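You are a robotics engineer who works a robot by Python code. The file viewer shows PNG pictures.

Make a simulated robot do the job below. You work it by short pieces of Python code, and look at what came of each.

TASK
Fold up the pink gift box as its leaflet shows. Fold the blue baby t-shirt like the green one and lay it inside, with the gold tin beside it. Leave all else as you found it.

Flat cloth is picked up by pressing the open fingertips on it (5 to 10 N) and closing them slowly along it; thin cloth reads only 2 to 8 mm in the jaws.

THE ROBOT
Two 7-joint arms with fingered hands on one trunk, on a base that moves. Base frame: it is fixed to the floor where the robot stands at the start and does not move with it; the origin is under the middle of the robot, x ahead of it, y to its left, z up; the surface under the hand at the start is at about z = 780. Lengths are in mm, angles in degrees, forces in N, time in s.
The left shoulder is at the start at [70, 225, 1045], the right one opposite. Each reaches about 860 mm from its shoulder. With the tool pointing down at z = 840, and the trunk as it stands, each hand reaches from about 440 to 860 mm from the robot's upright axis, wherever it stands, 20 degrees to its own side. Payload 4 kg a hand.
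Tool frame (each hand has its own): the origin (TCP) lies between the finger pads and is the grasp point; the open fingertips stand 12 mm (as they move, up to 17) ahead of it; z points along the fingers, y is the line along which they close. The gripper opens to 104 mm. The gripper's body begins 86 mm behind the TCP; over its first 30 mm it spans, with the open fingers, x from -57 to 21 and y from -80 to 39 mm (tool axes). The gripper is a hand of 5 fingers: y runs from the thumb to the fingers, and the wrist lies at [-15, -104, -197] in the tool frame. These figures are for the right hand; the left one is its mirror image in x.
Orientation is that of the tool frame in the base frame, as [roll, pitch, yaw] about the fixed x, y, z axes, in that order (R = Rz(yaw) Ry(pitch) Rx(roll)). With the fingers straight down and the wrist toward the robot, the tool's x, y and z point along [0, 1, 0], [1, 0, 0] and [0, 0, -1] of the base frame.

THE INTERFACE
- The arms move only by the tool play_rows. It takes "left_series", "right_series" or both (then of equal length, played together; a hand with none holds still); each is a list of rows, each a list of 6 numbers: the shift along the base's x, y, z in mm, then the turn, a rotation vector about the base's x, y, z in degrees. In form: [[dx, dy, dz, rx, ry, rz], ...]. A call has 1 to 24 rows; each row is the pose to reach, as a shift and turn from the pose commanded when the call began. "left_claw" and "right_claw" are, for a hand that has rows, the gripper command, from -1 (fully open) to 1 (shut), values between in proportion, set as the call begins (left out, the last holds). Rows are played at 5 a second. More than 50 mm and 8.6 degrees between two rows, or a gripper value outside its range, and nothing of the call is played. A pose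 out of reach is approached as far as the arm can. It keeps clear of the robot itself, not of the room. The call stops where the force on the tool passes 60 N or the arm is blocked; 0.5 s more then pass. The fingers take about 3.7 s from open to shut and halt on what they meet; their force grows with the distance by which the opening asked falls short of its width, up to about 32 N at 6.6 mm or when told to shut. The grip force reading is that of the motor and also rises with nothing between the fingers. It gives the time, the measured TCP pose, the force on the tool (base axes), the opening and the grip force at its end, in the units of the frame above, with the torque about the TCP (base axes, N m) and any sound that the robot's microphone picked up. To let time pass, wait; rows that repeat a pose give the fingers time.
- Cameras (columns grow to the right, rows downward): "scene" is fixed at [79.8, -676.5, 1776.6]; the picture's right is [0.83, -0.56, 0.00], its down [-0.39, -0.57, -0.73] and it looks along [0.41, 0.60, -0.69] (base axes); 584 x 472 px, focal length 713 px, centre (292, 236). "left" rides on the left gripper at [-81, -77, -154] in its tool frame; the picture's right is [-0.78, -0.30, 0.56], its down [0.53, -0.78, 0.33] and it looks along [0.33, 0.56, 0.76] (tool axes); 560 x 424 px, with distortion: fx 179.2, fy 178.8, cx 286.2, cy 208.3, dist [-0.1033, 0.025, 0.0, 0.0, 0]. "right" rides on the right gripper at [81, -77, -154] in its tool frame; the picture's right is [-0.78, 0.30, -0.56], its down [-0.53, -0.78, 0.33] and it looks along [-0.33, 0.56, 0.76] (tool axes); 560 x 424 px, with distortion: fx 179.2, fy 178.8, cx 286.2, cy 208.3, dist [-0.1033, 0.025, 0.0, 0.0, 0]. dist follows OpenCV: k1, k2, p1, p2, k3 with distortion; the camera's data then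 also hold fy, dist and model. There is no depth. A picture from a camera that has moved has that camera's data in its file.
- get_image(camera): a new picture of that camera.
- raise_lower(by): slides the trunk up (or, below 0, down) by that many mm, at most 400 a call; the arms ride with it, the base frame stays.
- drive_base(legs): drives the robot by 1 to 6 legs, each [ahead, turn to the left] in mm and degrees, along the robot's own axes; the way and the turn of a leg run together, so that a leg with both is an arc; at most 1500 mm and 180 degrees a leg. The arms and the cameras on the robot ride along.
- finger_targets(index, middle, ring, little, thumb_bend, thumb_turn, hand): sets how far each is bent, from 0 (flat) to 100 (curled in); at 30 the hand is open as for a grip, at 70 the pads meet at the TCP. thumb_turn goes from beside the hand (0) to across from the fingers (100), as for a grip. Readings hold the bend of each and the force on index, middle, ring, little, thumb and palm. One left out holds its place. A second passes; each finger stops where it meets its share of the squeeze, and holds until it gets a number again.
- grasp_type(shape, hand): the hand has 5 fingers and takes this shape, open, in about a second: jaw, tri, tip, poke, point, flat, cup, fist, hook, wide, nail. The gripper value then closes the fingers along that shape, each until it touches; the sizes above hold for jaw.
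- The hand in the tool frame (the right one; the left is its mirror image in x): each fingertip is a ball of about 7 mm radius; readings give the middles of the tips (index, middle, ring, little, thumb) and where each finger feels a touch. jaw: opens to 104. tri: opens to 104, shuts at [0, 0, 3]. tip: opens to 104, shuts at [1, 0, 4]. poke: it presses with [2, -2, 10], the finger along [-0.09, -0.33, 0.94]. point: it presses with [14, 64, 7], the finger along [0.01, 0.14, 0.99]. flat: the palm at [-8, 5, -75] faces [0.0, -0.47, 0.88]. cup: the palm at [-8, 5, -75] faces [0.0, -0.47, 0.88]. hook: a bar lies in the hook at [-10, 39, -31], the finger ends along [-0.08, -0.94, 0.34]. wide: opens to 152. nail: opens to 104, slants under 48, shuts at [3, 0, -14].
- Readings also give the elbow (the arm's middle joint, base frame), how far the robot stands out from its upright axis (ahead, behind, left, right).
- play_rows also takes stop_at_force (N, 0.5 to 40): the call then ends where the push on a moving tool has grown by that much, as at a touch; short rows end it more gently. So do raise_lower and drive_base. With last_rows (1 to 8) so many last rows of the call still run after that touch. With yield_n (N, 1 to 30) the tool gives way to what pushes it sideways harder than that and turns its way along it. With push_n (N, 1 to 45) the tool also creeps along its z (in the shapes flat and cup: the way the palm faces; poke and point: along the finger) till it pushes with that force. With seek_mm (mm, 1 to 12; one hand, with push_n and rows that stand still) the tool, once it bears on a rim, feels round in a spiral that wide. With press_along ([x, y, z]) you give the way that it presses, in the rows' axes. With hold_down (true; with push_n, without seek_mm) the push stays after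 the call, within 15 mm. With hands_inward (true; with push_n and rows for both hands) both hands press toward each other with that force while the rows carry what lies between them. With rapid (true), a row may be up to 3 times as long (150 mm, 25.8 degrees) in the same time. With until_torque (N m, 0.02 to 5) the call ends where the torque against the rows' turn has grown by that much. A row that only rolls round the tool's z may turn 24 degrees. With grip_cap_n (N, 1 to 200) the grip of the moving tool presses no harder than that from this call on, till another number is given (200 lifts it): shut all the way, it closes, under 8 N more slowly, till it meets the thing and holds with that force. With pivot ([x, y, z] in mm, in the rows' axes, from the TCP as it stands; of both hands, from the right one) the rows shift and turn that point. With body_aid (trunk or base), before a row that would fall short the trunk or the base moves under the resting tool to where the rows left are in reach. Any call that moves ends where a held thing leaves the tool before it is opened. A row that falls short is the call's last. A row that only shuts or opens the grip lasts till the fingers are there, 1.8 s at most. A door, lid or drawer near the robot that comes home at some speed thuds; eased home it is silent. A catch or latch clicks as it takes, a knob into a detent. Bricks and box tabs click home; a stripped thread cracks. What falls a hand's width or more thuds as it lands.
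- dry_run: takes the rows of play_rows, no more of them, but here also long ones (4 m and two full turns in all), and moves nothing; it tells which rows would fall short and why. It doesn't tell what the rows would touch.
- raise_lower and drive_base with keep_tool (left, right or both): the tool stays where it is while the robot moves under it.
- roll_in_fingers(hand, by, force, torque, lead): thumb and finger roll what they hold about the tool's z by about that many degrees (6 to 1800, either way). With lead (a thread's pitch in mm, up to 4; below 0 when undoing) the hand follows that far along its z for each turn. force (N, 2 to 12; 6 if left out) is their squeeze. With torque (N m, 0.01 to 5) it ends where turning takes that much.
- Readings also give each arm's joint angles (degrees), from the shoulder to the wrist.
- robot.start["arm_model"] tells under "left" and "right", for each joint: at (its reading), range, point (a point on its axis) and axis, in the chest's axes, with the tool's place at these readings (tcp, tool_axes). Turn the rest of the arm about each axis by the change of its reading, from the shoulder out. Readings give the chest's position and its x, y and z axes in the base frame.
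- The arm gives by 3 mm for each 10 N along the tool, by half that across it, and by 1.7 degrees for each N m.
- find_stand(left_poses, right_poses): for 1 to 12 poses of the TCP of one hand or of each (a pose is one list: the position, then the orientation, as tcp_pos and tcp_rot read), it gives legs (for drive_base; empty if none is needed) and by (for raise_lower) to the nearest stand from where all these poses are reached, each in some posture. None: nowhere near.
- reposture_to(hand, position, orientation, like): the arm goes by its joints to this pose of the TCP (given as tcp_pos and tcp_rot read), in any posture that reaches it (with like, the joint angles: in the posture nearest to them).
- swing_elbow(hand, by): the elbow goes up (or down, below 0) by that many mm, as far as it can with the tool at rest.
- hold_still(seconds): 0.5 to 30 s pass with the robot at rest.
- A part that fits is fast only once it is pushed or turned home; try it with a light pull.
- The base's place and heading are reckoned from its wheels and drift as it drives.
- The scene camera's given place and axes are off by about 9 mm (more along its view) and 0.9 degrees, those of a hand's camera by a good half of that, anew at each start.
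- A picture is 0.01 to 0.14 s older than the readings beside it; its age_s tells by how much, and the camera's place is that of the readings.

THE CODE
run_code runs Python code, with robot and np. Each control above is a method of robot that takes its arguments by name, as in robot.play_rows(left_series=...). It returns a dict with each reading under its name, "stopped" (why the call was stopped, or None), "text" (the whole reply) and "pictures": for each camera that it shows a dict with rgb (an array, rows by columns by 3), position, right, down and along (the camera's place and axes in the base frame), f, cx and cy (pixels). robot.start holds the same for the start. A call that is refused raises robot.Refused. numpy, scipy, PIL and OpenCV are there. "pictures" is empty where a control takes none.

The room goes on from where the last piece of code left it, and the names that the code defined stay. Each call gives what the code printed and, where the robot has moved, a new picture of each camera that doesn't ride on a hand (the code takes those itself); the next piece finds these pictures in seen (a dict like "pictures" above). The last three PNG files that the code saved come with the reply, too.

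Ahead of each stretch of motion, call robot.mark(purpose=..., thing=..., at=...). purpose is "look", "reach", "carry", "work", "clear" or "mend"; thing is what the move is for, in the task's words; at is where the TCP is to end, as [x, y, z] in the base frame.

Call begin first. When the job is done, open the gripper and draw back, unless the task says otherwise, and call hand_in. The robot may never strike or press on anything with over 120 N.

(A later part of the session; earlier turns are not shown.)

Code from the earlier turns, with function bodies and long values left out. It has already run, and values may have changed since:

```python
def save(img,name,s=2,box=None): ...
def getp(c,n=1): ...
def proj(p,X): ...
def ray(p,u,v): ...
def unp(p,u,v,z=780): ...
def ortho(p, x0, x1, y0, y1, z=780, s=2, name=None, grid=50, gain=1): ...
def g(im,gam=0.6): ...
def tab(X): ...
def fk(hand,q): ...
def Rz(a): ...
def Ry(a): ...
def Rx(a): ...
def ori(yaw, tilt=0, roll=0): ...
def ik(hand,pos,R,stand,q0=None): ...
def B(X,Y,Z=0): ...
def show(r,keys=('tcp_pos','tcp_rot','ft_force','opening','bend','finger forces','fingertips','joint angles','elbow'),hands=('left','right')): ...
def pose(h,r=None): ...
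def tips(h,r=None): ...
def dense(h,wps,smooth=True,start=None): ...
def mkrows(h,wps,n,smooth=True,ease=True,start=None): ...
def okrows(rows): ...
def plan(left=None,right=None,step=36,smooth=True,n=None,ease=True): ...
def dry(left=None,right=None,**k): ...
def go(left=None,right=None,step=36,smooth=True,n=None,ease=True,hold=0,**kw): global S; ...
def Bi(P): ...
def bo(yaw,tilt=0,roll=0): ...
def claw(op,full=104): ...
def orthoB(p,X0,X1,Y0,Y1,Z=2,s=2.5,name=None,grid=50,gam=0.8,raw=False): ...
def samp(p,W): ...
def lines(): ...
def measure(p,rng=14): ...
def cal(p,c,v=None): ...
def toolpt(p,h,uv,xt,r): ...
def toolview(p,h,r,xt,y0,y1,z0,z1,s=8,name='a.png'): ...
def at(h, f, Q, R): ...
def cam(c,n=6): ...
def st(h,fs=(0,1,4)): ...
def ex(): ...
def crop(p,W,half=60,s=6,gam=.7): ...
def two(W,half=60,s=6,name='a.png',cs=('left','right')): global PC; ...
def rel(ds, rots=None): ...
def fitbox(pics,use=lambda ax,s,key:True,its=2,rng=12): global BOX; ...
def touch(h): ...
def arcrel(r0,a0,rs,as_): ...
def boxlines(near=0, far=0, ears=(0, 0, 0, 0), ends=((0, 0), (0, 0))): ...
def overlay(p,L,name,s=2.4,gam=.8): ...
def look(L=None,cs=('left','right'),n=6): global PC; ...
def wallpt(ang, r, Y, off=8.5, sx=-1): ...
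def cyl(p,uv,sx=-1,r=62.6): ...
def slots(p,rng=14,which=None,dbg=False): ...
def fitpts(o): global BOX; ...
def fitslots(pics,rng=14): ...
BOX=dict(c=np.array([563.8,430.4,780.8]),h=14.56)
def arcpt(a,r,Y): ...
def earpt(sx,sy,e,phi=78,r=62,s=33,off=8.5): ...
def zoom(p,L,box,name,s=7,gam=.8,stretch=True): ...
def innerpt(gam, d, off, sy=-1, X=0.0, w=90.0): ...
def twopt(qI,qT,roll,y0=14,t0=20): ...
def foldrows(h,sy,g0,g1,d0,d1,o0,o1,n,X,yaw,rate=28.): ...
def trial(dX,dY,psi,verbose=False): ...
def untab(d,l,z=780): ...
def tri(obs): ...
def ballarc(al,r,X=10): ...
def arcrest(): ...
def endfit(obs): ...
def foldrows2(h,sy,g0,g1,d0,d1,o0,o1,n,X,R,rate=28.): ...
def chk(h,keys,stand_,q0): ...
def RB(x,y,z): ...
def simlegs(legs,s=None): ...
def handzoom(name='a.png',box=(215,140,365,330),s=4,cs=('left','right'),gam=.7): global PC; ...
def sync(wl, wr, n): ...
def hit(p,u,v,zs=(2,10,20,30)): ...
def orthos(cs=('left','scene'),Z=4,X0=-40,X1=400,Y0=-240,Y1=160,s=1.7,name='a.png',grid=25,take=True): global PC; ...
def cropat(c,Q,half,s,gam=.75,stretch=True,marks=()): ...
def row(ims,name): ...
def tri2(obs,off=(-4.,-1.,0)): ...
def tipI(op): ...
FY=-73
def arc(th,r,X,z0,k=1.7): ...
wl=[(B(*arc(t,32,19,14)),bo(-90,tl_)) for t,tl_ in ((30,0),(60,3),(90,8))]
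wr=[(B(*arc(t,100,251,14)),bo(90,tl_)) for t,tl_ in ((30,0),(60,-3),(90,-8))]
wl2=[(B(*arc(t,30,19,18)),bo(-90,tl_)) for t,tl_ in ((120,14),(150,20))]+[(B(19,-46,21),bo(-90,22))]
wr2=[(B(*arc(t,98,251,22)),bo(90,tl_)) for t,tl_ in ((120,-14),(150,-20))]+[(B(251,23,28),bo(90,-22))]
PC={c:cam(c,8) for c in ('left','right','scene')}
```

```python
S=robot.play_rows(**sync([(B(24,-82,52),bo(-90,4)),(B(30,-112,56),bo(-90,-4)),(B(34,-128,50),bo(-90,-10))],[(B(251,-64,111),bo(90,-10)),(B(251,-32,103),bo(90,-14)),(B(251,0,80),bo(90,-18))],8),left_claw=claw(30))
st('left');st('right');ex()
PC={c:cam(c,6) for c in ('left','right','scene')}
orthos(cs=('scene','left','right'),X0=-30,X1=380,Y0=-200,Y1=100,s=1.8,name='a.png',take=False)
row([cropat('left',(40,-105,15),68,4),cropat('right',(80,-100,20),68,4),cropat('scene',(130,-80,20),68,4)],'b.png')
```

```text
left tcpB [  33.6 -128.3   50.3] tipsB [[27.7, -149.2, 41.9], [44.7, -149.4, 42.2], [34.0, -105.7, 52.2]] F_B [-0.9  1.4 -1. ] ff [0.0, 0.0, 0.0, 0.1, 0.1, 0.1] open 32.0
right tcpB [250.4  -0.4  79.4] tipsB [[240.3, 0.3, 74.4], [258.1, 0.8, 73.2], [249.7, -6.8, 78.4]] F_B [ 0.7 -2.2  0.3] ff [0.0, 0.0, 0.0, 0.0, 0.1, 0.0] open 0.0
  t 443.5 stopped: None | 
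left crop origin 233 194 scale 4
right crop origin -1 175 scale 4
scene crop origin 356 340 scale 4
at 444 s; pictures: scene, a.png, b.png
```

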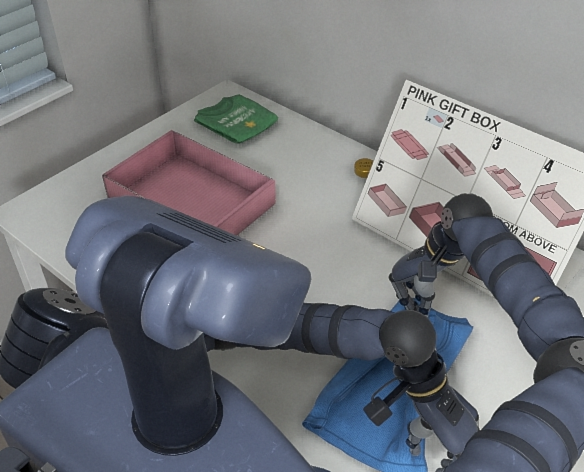

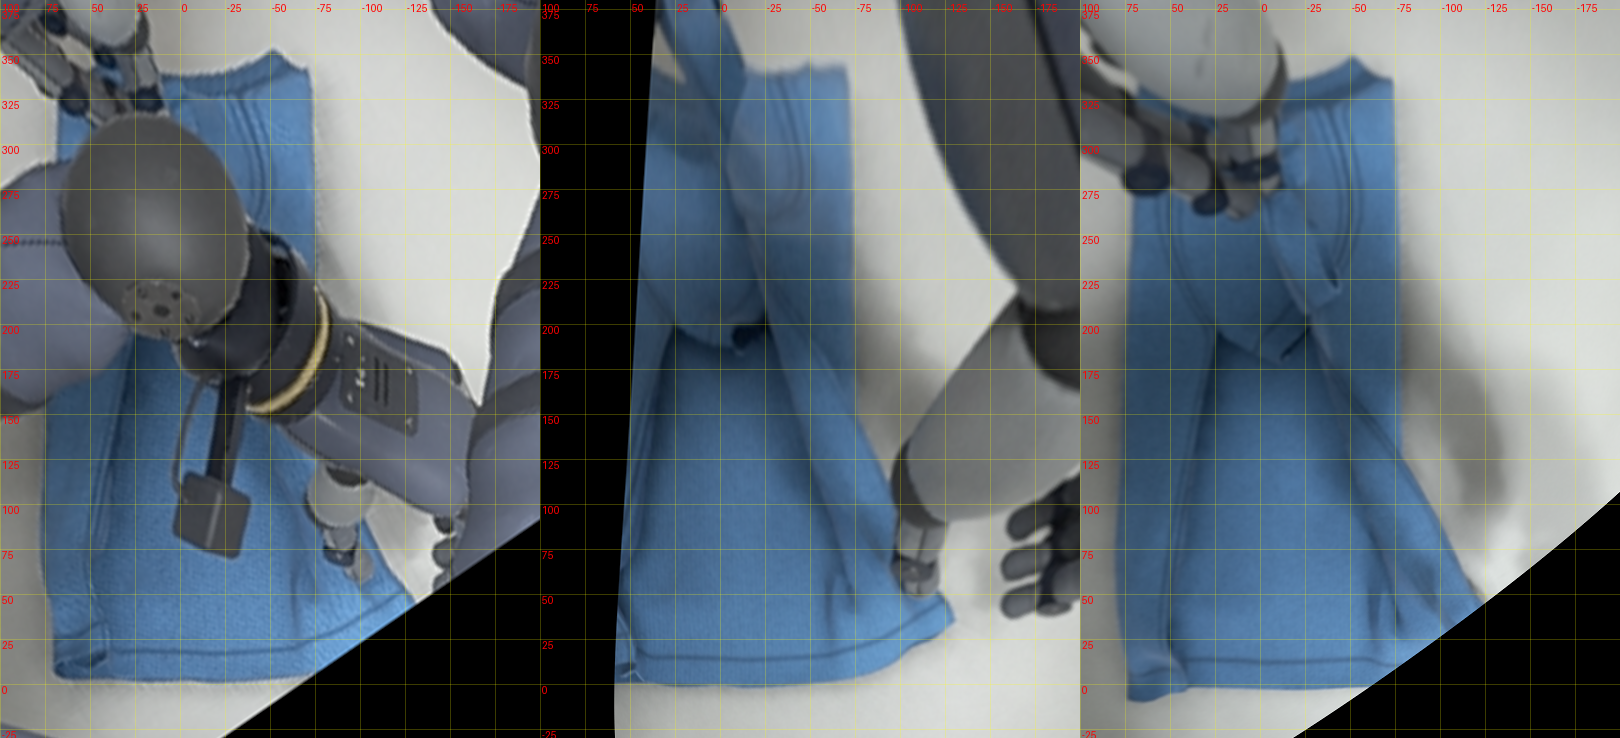

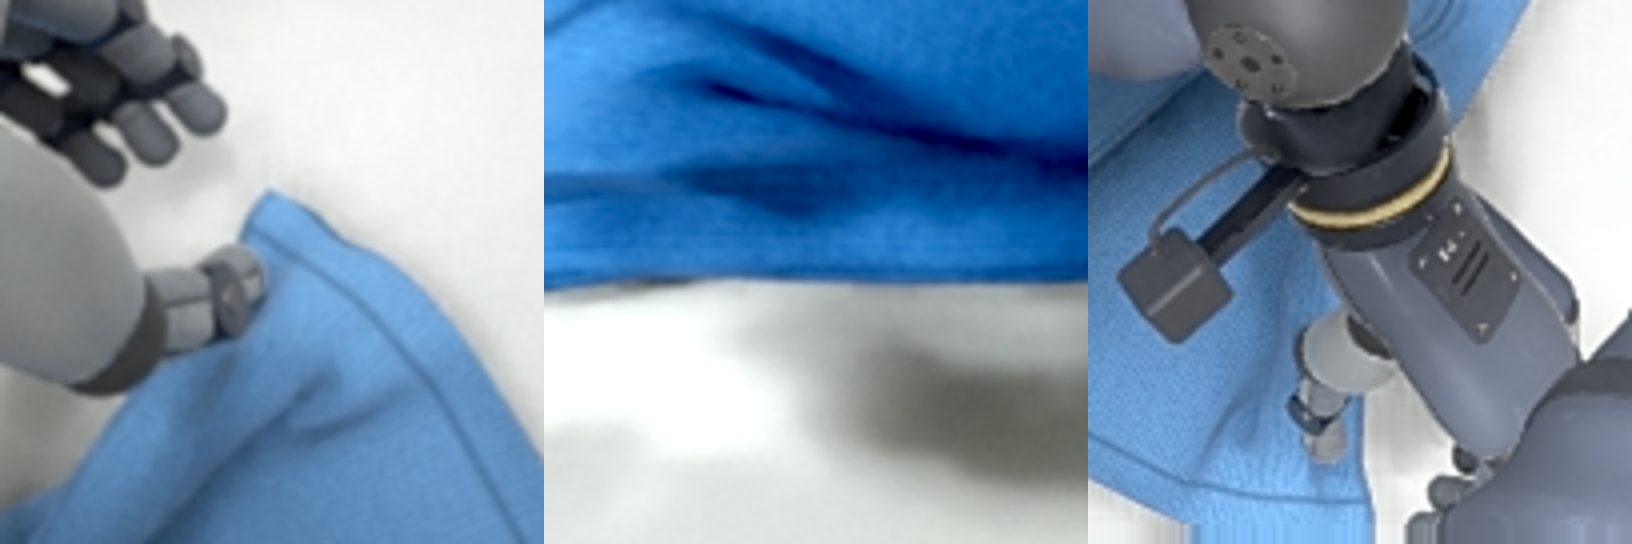

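```python
orthos(cs=('left','right','scene'),X0=0,X1=160,Y0=-150,Y1=-40,s=5.4,name='b.png',take=False,grid=10)
for c in PC: print(c,Bi(PC[c]['position']).round())
save(g(PC['left']['rgb'],.8).astype(np.uint8),'a.png',4,box=(130,130,400,380))
```

```text
left [-47. -80. 210.]
right [171. -24. 242.]
scene [-508. -274.  993.]
at 444 s; pictures: b.png, a.png
```

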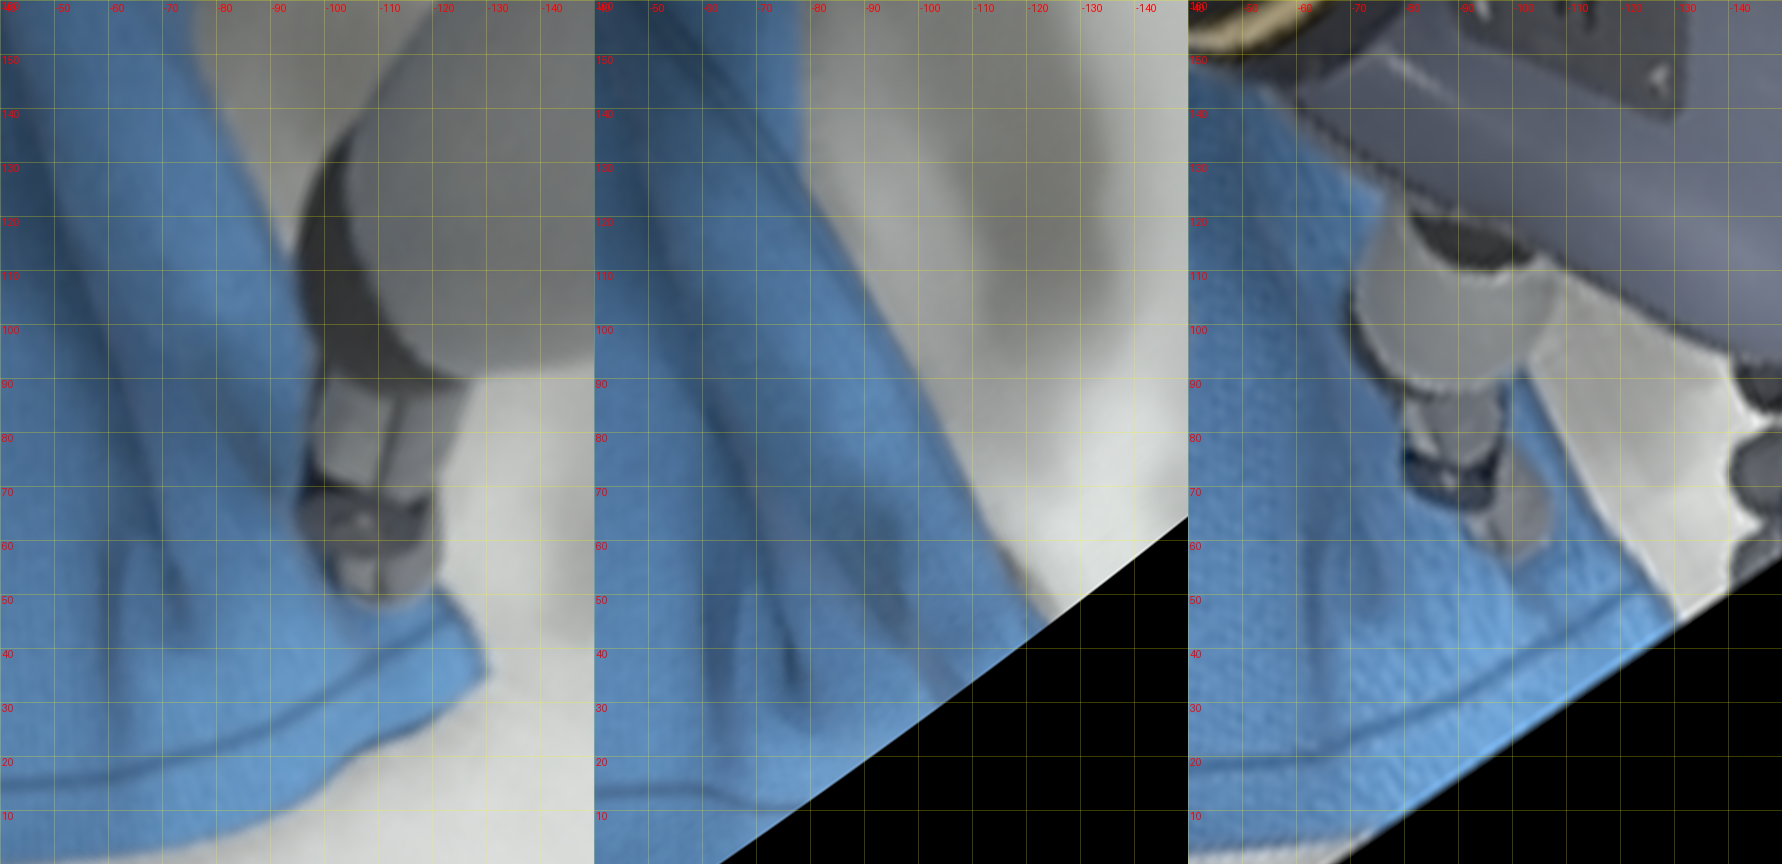

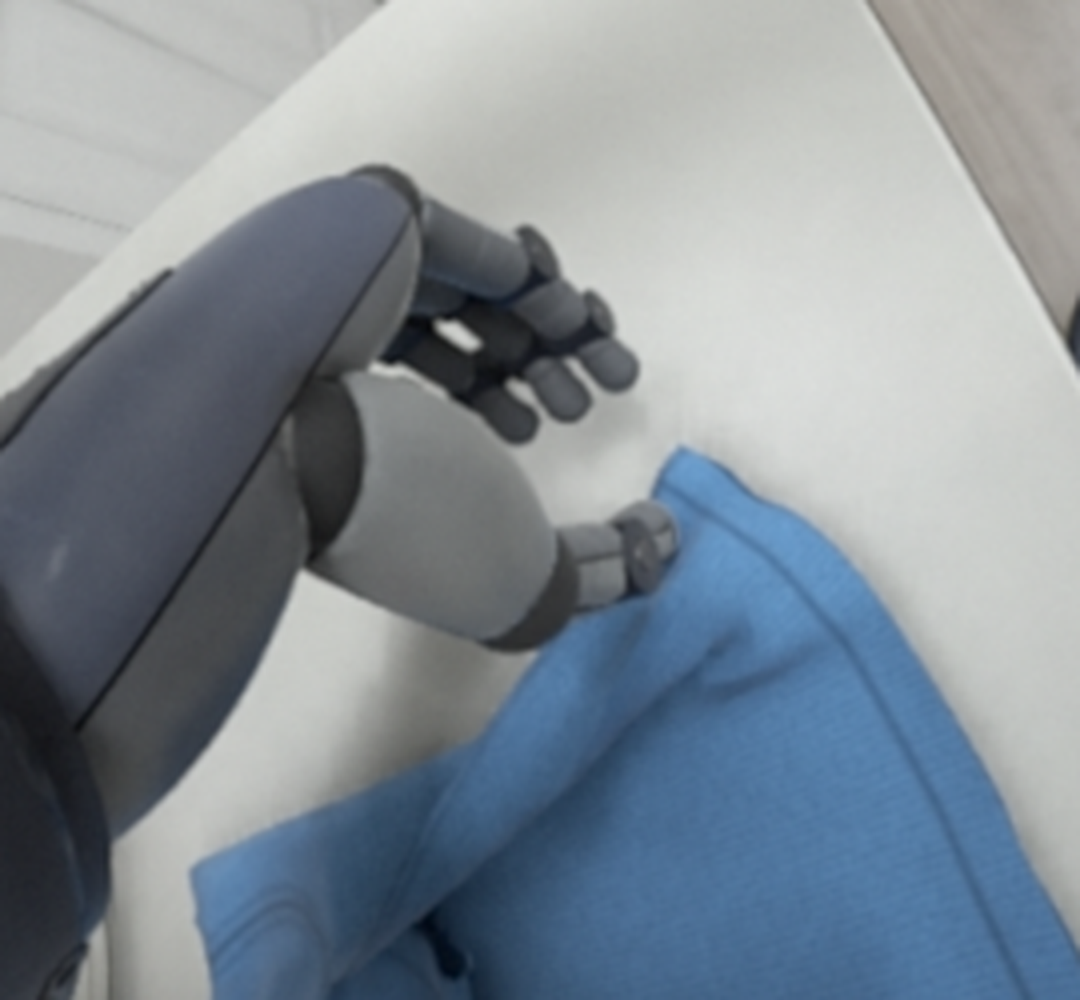

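```python
for r_ in (10,-10): print(r_,(Rz(BOX['h']).T@bo(-80,-24,r_)).round(2)[:,2])
ro=10 if (Rz(BOX['h']).T@bo(-80,-24,10))[0,2]>(Rz(BOX['h']).T@bo(-80,-24,-10))[0,2] else -10
R1=bo(-82,-24,ro)
w=[at('left',tipI(42),(70,-135,30),bo(-86,-18,ro/2)),at('left',tipI(42),(96,-120,13),R1),at('left',tipI(42),(100,-102,9),R1),at('left',tipI(42),(102,-87,9),R1)]
w2=[at('left',tipI(30),(80,-96,9),bo(-74,-24,ro)),at('left',tipI(24),(62,-105,9),bo(-66,-24,ro)),at('left',tipI(24),(50,-111,9),bo(-62,-24,ro))]
dry(left=w+w2,n=16)
```

```text
10 [ 0.09  0.43 -0.9 ]
-10 [-0.23  0.37 -0.9 ]
dry 16 every row is in reach
left fingertips at the last pose, as now bent (base frame): [[547.0, -323.0, 787.0], [558.0, -310.0, 790.0], [570.0, -299.0, 797.0], [583.0, -295.0, 809.0], [519.0, -294.0, 808.0]]
at 444 s; pictures: scene
```

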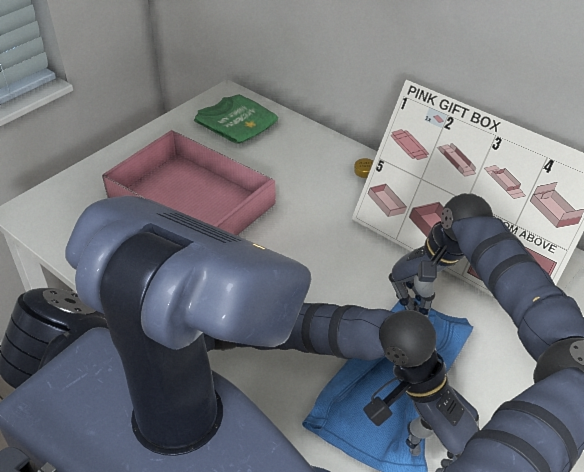

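```python
robot.mark(purpose='mend',thing='blue baby t-shirt',at=w[-1][0].round().tolist())
go(left=w,n=10,left_claw=claw(42))
st('left');ex()
PC={c:cam(c,6) for c in ('left','right','scene')}
row([cropat('left',(90,-90,15),68,4),cropat('right',(90,-90,15),45,6,stretch=False),cropat('scene',(90,-90,15),45,6)],'b.png')
```

```text
left tcpB [101.5 -62.1  23.8] tipsB [[101.3, -86.9, 7.7], [118.3, -84.3, 10.4], [96.0, -34.9, 33.6]] F_B [-0.4 -0.2 -0.3] ff [0.6, 0.0, 0.0, 0.0, 0.1, 0.0] open 42.8
  t 446.1 stopped: None | 
left crop origin 217 142 scale 4
right crop origin 45 193 scale 6
scene crop origin 373 386 scale 6
at 446 s; pictures: scene, b.png
```

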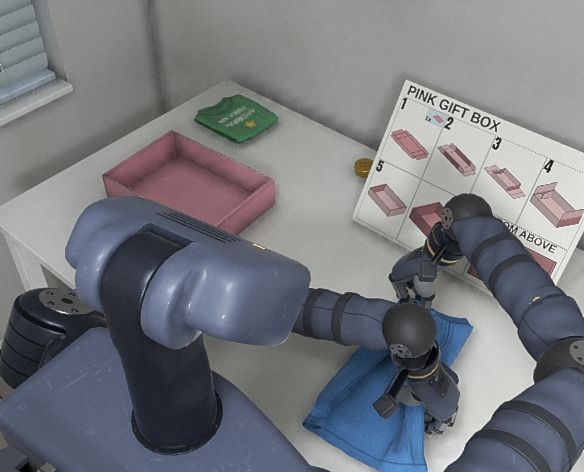

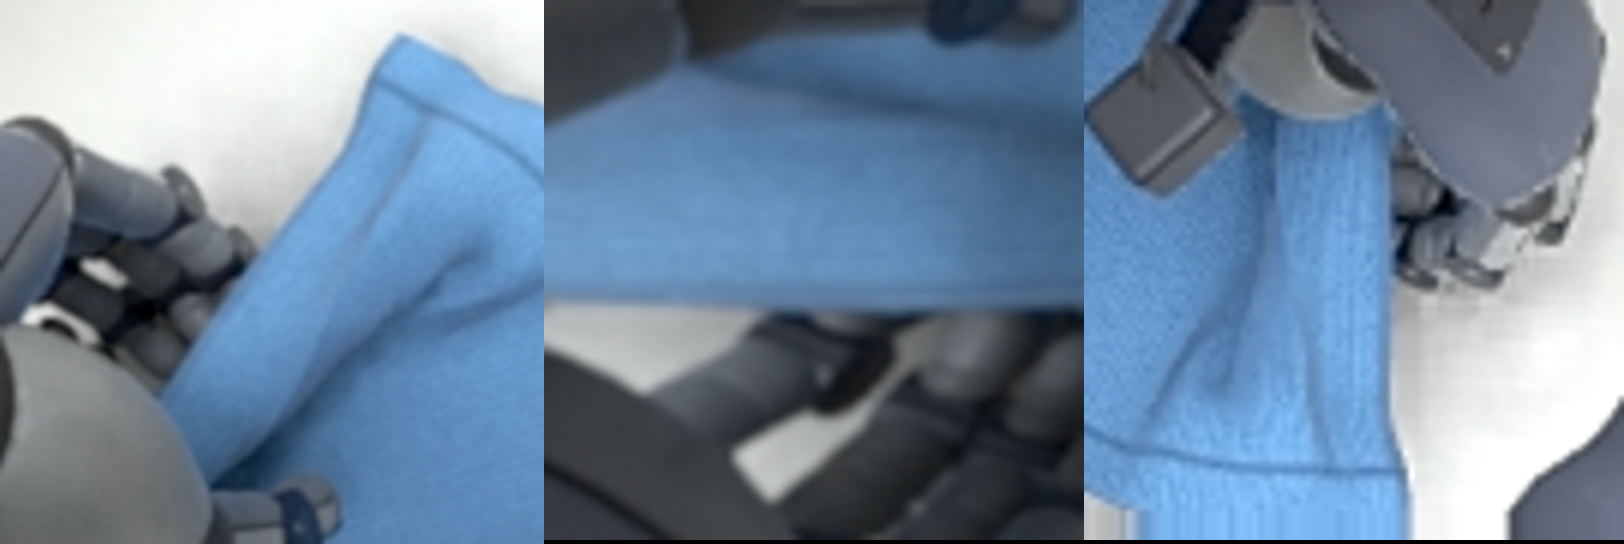

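```python
w2=[at('left',tipI(33),(82,-94,10),bo(-74,-26,ro)),at('left',tipI(28),(64,-103,10),bo(-66,-27,ro*.7)),at('left',tipI(27),(51,-109,10.5),bo(-62,-27,ro*.5))]
go(left=w2,n=8,left_claw=claw(28))
st('left');ex()
PC={c:cam(c,6) for c in ('left','right','scene')}
row([cropat('left',(45,-100,15),54,5),cropat('right',(50,-100,15),45,6,stretch=False),cropat('scene',(60,-95,15),45,6)],'b.png')
```

```text
left tcpB [ 47.7 -91.3  23.1] tipsB [[51.6, -108.2, 9.0], [66.5, -101.3, 12.1], [37.0, -73.0, 31.0]] F_B [ 2.   1.1 -1.7] ff [0.0, 0.0, 0.1, 0.1, 0.0, 0.0] open 28.0
  t 448.2 stopped: None | 
left crop origin 233 176 scale 5
right crop origin -16 181 scale 6
scene crop origin 366 402 scale 6
at 448 s; pictures: scene, b.png
```

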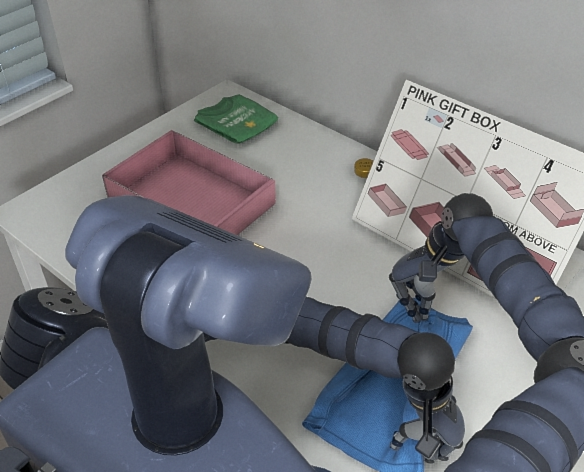

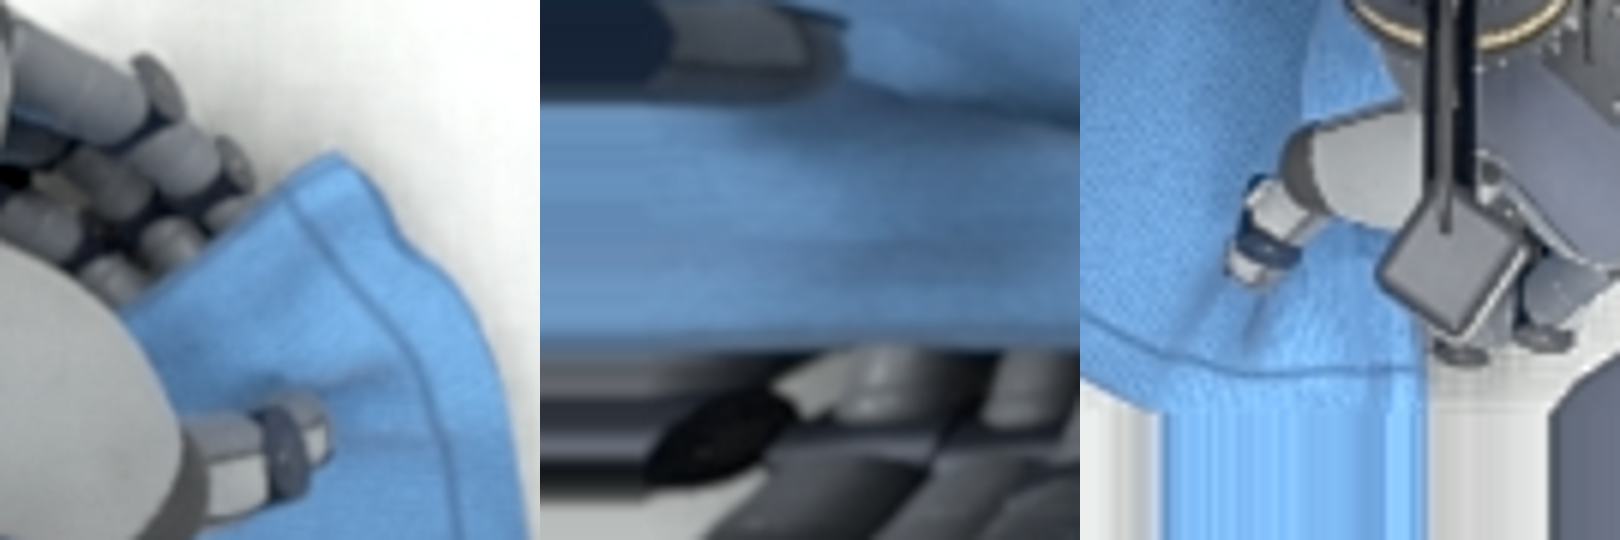

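```python
f=np.array([.15,.3,.45,.6,.75,.9,1,1])
S=robot.play_rows(left_series=rel([[3*a,-5*a,-1*a] for a in f]),left_claw=1,grip_cap_n=20)
st('left');ex()
PC={c:cam(c,4) for c in ('left',)}
i1=cropat('left',(45,-95,20),54,5)
robot.mark(purpose='work',thing='blue baby t-shirt',at=B(28,-36,23).round().tolist())
go(left=[(B(45,-88,36),bo(-70,-16,2)),(B(37,-76,46),bo(-80,-4))],n=6)
st('left');ex()
PC={c:cam(c,6) for c in ('left','right','scene')}
row([i1,cropat('left',(35,-76,25),54,5),cropat('scene',(60,-76,25),54,5)],'b.png')
orthos(cs=('scene','left','right'),X0=-30,X1=380,Y0=-200,Y1=100,s=1.8,name='a.png',take=False)
```

```text
left tcpB [ 50.6 -96.7  22.2] tipsB [[46.3, -103.6, 14.1], [62.2, -93.9, 16.5], [47.4, -90.4, 21.6]] F_B [ 0.2  2.  -1.8] ff [0.0, 0.0, 0.0, 0.0, 0.0, 0.0] open 0.0
  t 451.6 stopped: None | 
left crop origin 235 188 scale 5
left tcpB [ 35.9 -75.   47.2] tipsB [[29.4, -82.9, 42.0], [47.6, -78.3, 42.1], [34.8, -68.8, 43.8]] F_B [ 1.9  0.3 -1.7] ff [0.1, 0.1, 0.0, 0.0, 0.1, 0.1] open 0.0
  t 453.2 stopped: None | 
left crop origin 240 188 scale 5
scene crop origin 347 384 scale 5
at 453 s; pictures: scene, b.png, a.png
```

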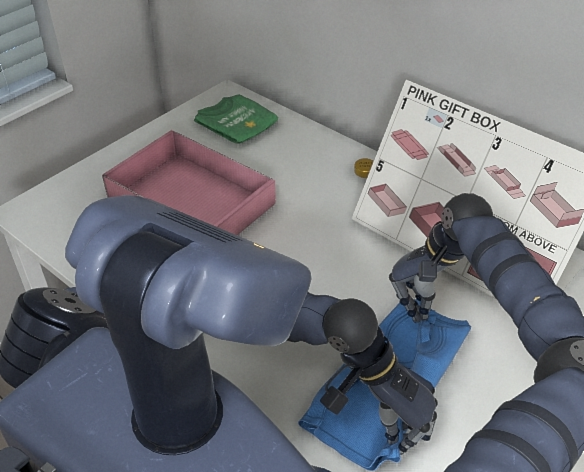

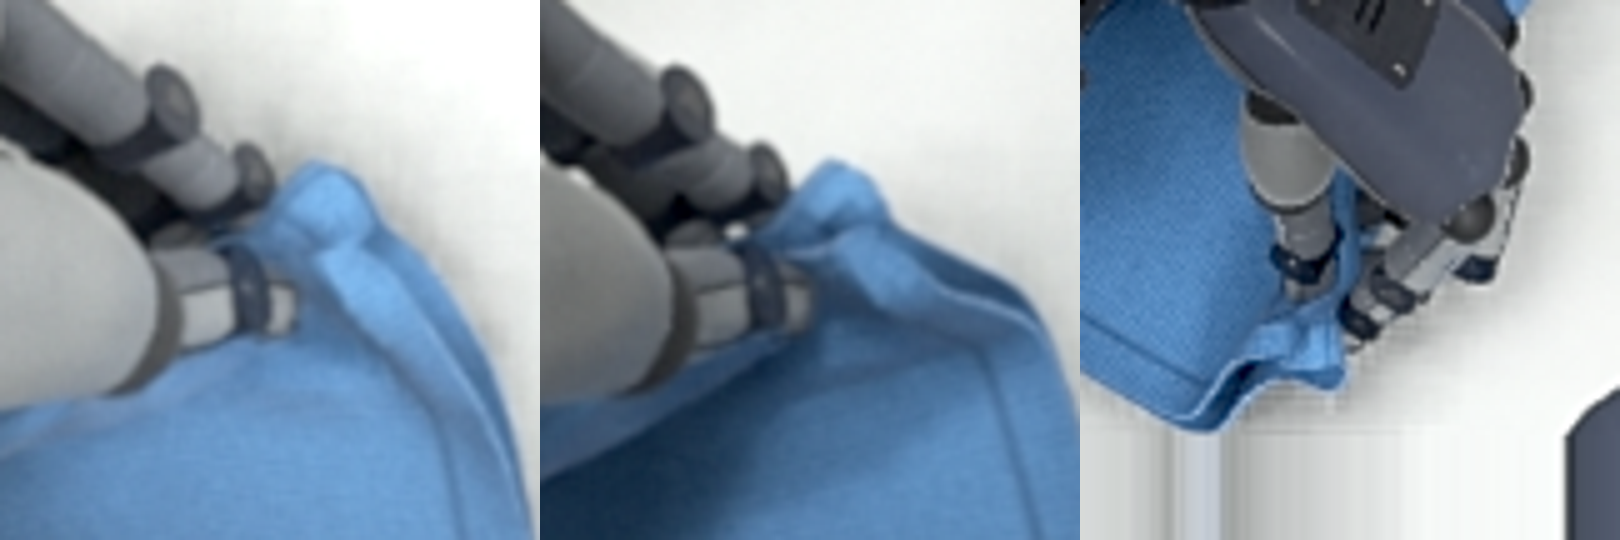

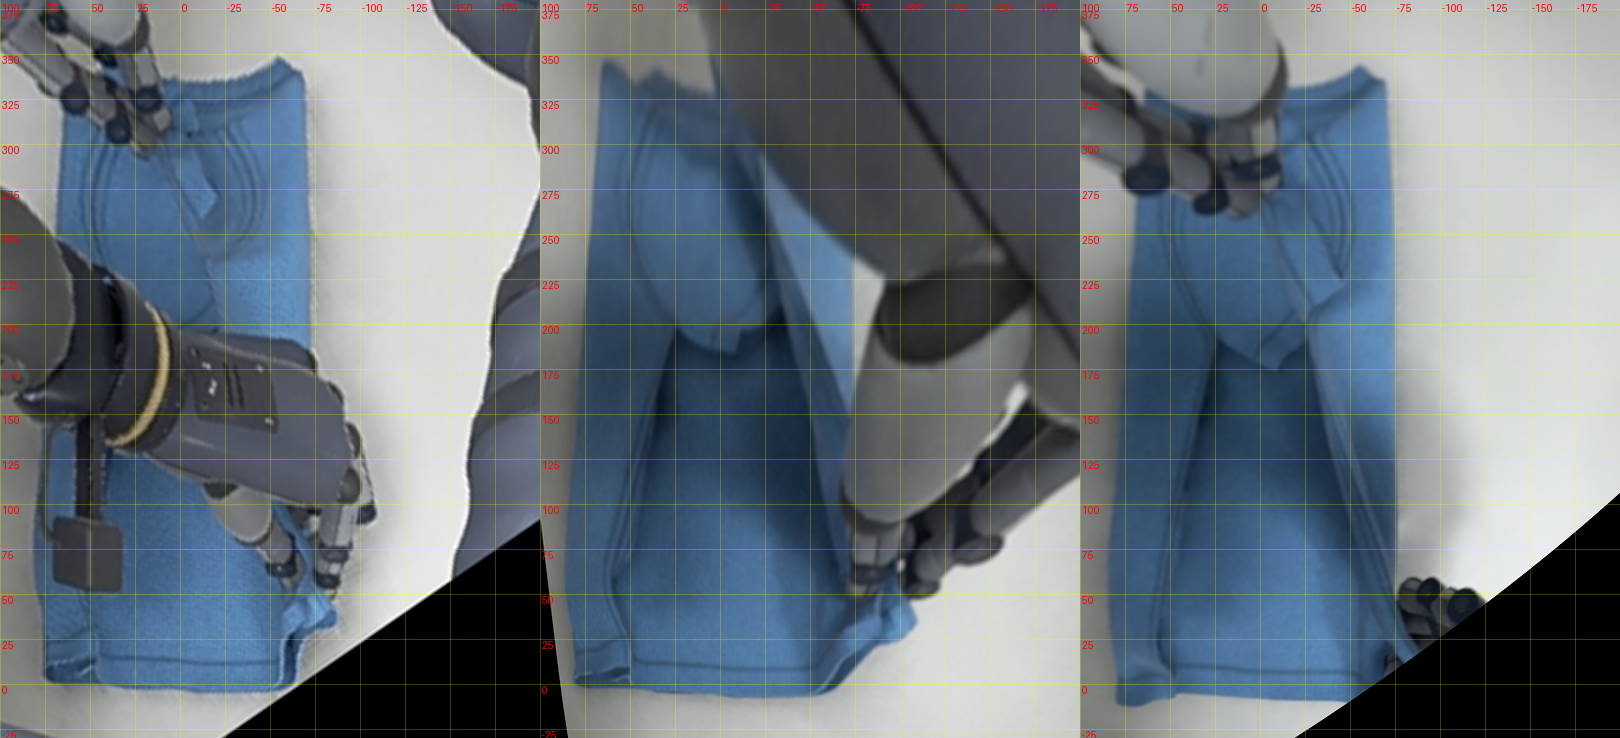

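```python
S=robot.play_rows(**sync([(B(31,-70,42),bo(-86,2)),(B(27,-58,38),bo(-92,8))],[(B(248,-20,74),bo(90,-18)),(B(246,-18,58),bo(89,-20))],6))
st('left');st('right');ex()
PC={c:cam(c,6) for c in ('left','right','scene')}
orthos(cs=('scene','left','right'),X0=-30,X1=380,Y0=-140,Y1=110,s=2.1,name='a.png',take=False)
```

```text
left tcpB [ 27.6 -59.   37.1] tipsB [[19.7, -66.3, 33.3], [38.4, -65.7, 33.3], [28.0, -53.6, 32.5]] F_B [-0.3  0.6 -0.3] ff [0.0, 0.1, 0.0, 0.1, 0.0, 0.0] open 0.0
right tcpB [246.2 -18.2  57.6] tipsB [[236.1, -17.5, 52.5], [253.9, -17.3, 51.4], [245.4, -24.5, 56.8]] F_B [-0.5 -1.8  0.6] ff [0.1, 0.0, 0.0, 0.0, 0.1, 0.0] open 0.0
  t 455.1 stopped: None |
at 455 s; pictures: scene, a.png
```

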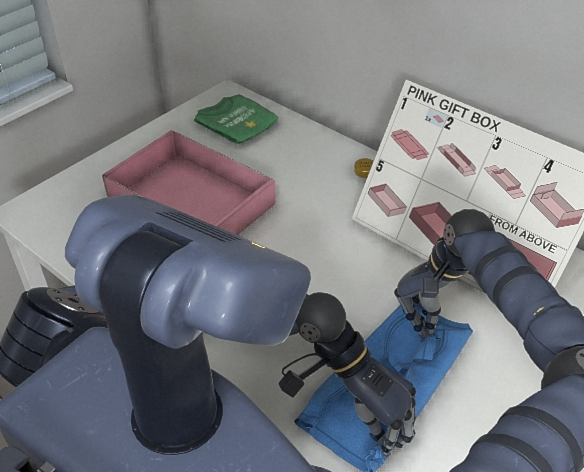

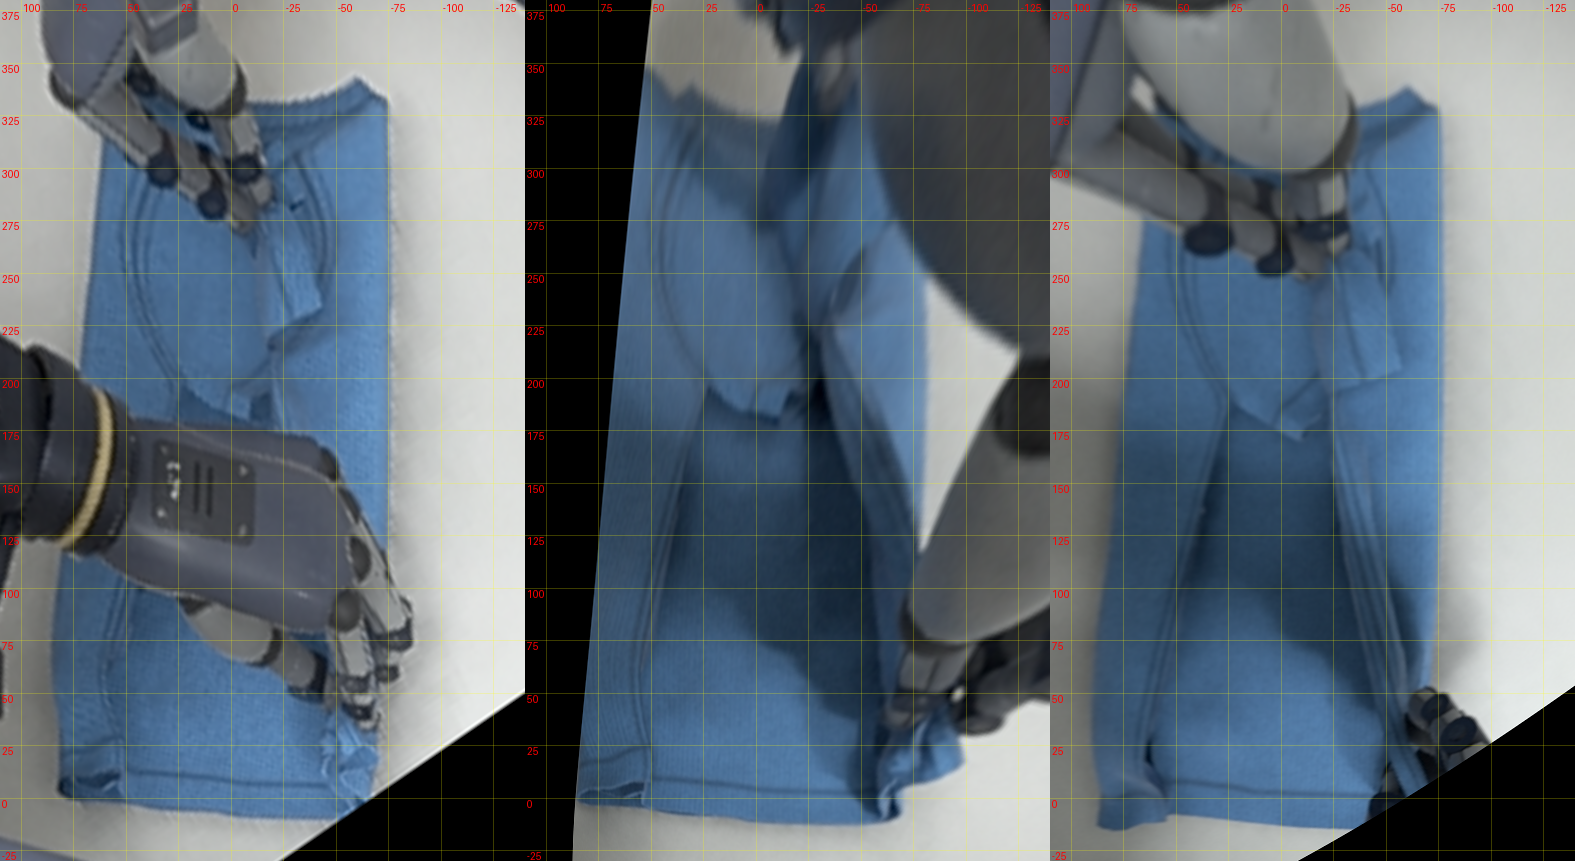

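```python
S=robot.play_rows(**sync([(B(24,-45,33),bo(-94,13)),(B(22,-35,25),bo(-94,17))],[(B(246,-2,46),bo(89,-22)),(B(246,12,32),bo(89,-24))],6))
S=robot.play_rows(left_series=rel([[0,0,0],[0,0,1],[0,0,2],[0,0,3],[0,0,3]]),right_series=rel([[0,0,0],[0,0,1],[0,0,2],[0,0,4],[0,0,5]]),left_claw=claw(17),right_claw=claw(20))
st('left');st('right');ex()
PC={c:cam(c,6) for c in ('left','right','scene')}
orthos(cs=('scene','left','right'),X0=-30,X1=380,Y0=-140,Y1=110,s=2.1,name='a.png',take=False)
row([cropat('left',(20,-40,15),54,5),cropat('right',(240,0,15),54,5),cropat('scene',(240,0,15),45,6)],'b.png')
```

```text
left tcpB [ 21.8 -34.8  28.3] tipsB [[14.4, -51.2, 29.0], [31.9, -51.6, 28.5], [22.5, -19.8, 20.4]] F_B [-2.2  1.6 -1.8] ff [0.0, 0.0, 0.0, 0.0, 0.0, 0.1] open 18.5
right tcpB [246.2  11.7  37. ] tipsB [[240.6, 25.6, 26.1], [257.6, 25.5, 26.3], [246.1, -5.8, 41.5]] F_B [-0.8 -1.5 -0.4] ff [0.0, 0.1, 0.0, 0.0, 0.0, 0.1] open 20.0
  t 458.7 stopped: None | 
left crop origin 237 188 scale 5
right crop origin 216 193 scale 5
scene crop origin 366 297 scale 6
at 459 s; pictures: scene, a.png, b.png
```

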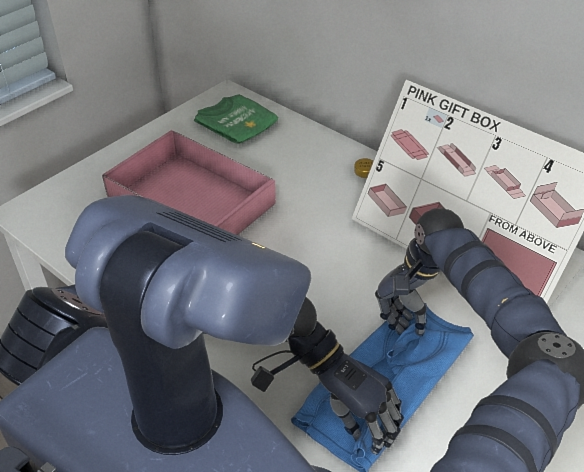

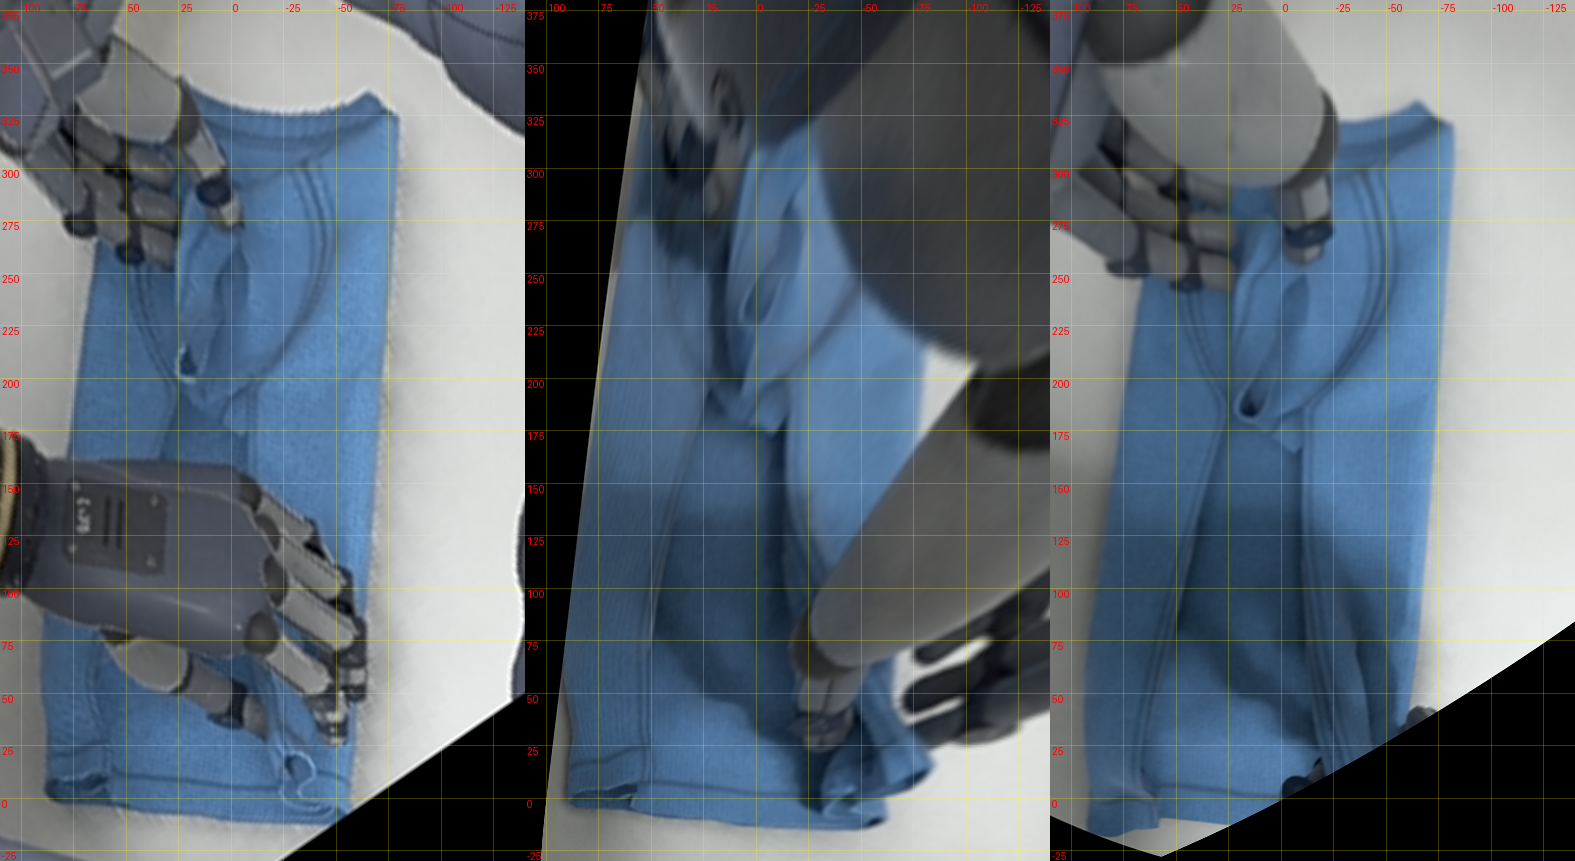

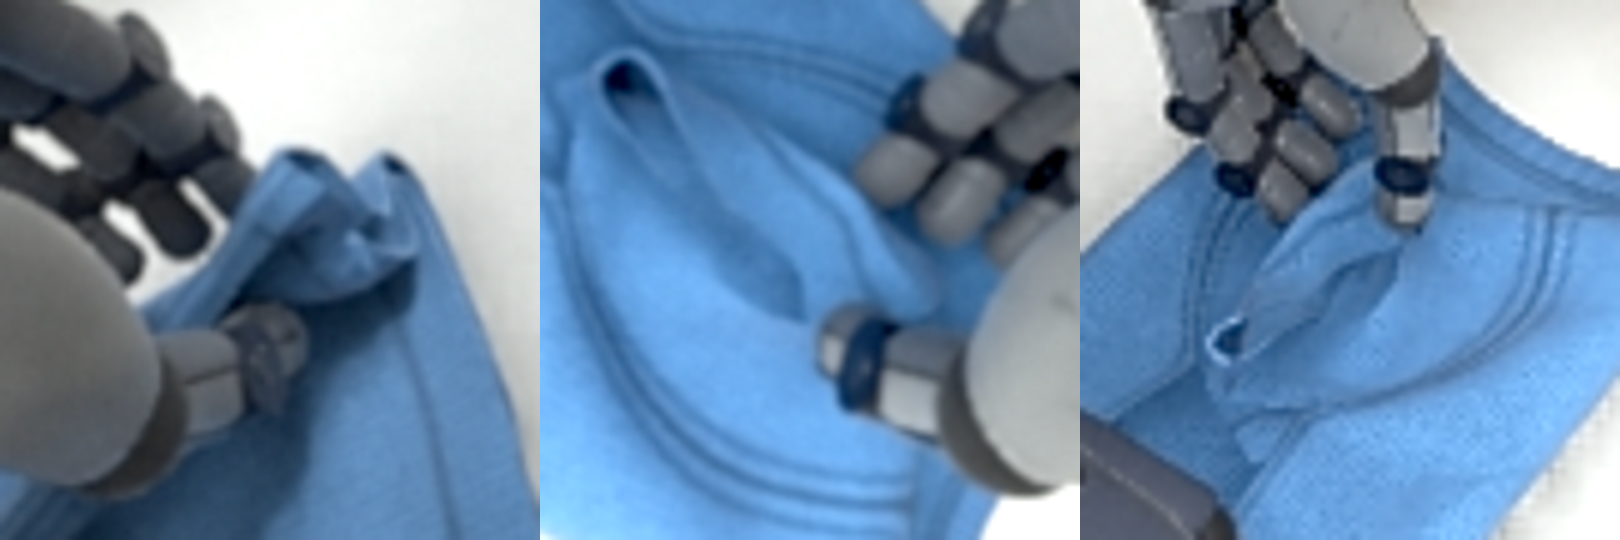

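```python
ro_,so_=(216,193),(366,297)
print('cuff loop',tri2([('right',ro_,5,80,75),('scene',so_,6,148,338)]))
print('armpit seam end',tri2([('right',ro_,5,25,195),('scene',so_,6,190,428)]))
print('armhole top end',tri2([('right',ro_,5,378,495),('scene',so_,6,465,210)]))
print('pocket tip',tri2([('right',ro_,5,262,315),('scene',so_,6,318,240)]))
row([cropat('left',(235,0,20),30,9),cropat('right',(235,0,20),54,5),cropat('scene',(20,-35,20),27,10)],'b.png')
for c in PC: print(c,Bi(PC[c]['position']).round())
```

```text
cuff loop (array([181.6,  13.1,  32.5]), [1.1, 1.1])
armpit seam end (array([185.3,  -7.9,   2.9]), [4.7, 4.7])
armhole top end (array([295. , -34.6,   7.9]), [1.2, 1.2])
pocket tip (array([237.7,  -9.5,  32.4]), [2.3, 2.3])
left crop origin 141 313 scale 9
right crop origin 213 192 scale 5
scene crop origin 337 418 scale 10
left [-51.  86. 149.]
right [165.   6. 200.]
scene [-508. -274.  993.]
at 459 s; pictures: b.png
```

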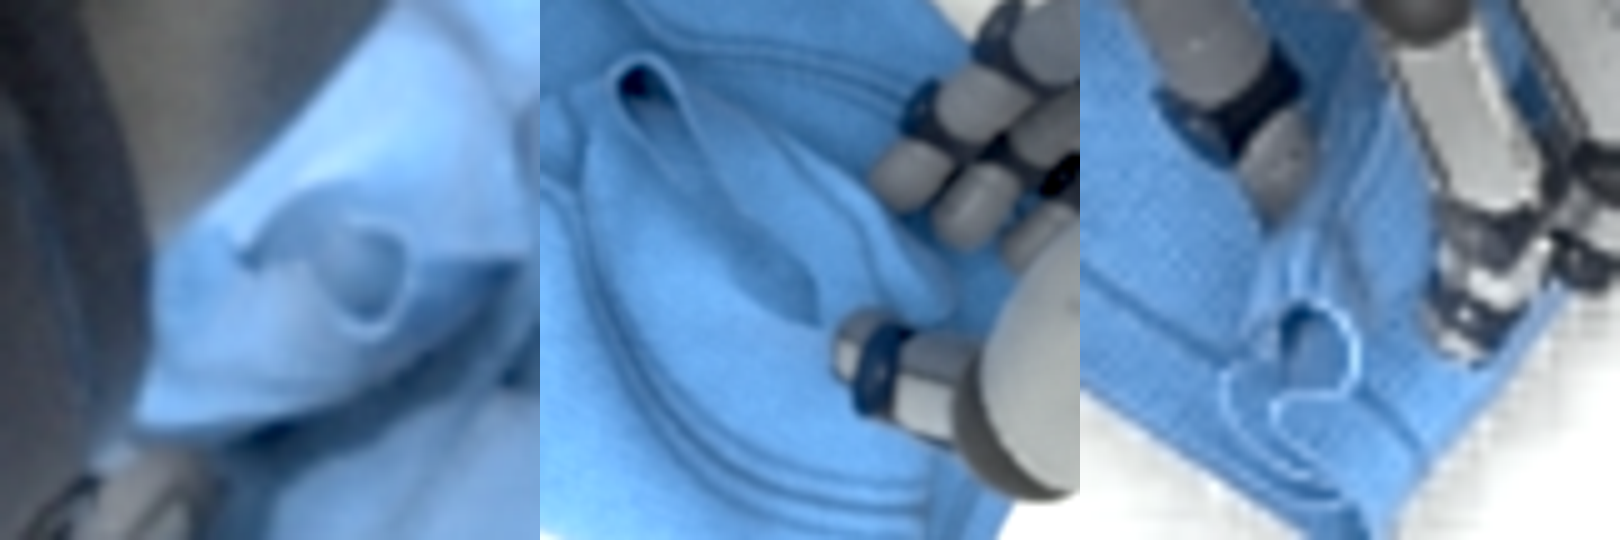

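```python
def tipT(op): return np.array([0,-(op/2+7.5),2.8])
robot.mark(purpose='work',thing='blue baby t-shirt',at=B(240,70,30).round().tolist())
wl=[at('left',tipI(30),(11,-53,29),bo(-95,6)),at('left',tipI(34),(8,-45,26),bo(-95,-4)),at('left',tipI(34),(8,-28,22),bo(-95,-8)),at('left',tipI(34),(8,-10,20),bo(-95,-8)),at('left',tipI(34),(8,4,20),bo(-95,-8))]
wr=[at('right',tipT(36),(242,-26,42),bo(88,-6)),at('right',tipT(46),(240,-28,27),bo(86,10)),at('right',tipT(46),(240,-2,25),bo(86,12)),at('right',tipT(46),(241,24,24),bo(86,12)),at('right',tipT(46),(242,46,22),bo(86,12))]
rows=sync(wl,wr,14); print(robot.dry_run(**rows)['text'][:200])
S=robot.play_rows(**rows,left_claw=claw(34),right_claw=claw(46))
st('left');st('right');ex()
PC={c:cam(c,6) for c in ('left','right','scene')}
orthos(cs=('scene','left','right'),X0=-30,X1=380,Y0=-120,Y1=130,s=2.1,name='a.png',take=False)
row([cropat('left',(15,-20,15),54,5),cropat('right',(240,25,15),54,5),cropat('scene',(240,25,15),45,6)],'b.png')
```

```text
every row is in reach
left fingertips at the last pose, as now bent (base frame): [[462.0, -221.0, 801.0], [479.0, -217.0, 801.0], [495.0, -212.0, 803.0], [510.0, -212.0, 816.0], [459.0, -188.0, 806.0
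left tcpB [15.5 27.4 26.2] tipsB [[8.1, 4.7, 19.4], [24.6, 3.5, 19.0], [17.8, 52.5, 26.5]] F_B [ 0.4 -0.8 -0.8] ff [0.1, 0.1, 0.0, 0.0, 0.0, 0.0] open 33.5
right tcpB [243.9  75.3  31.5] tipsB [[239.7, 105.7, 33.4], [257.0, 105.3, 33.9], [241.6, 46.0, 21.8]] F_B [-1.6 -1.2 -0.9] ff [0.0, 0.1, 0.1, 0.0, 0.0, 0.0] open 44.5
  t 462.0 stopped: None | 
left crop origin 217 154 scale 5
right crop origin 212 243 scale 5
scene crop origin 353 290 scale 6
at 462 s; pictures: scene, a.png, b.png
```

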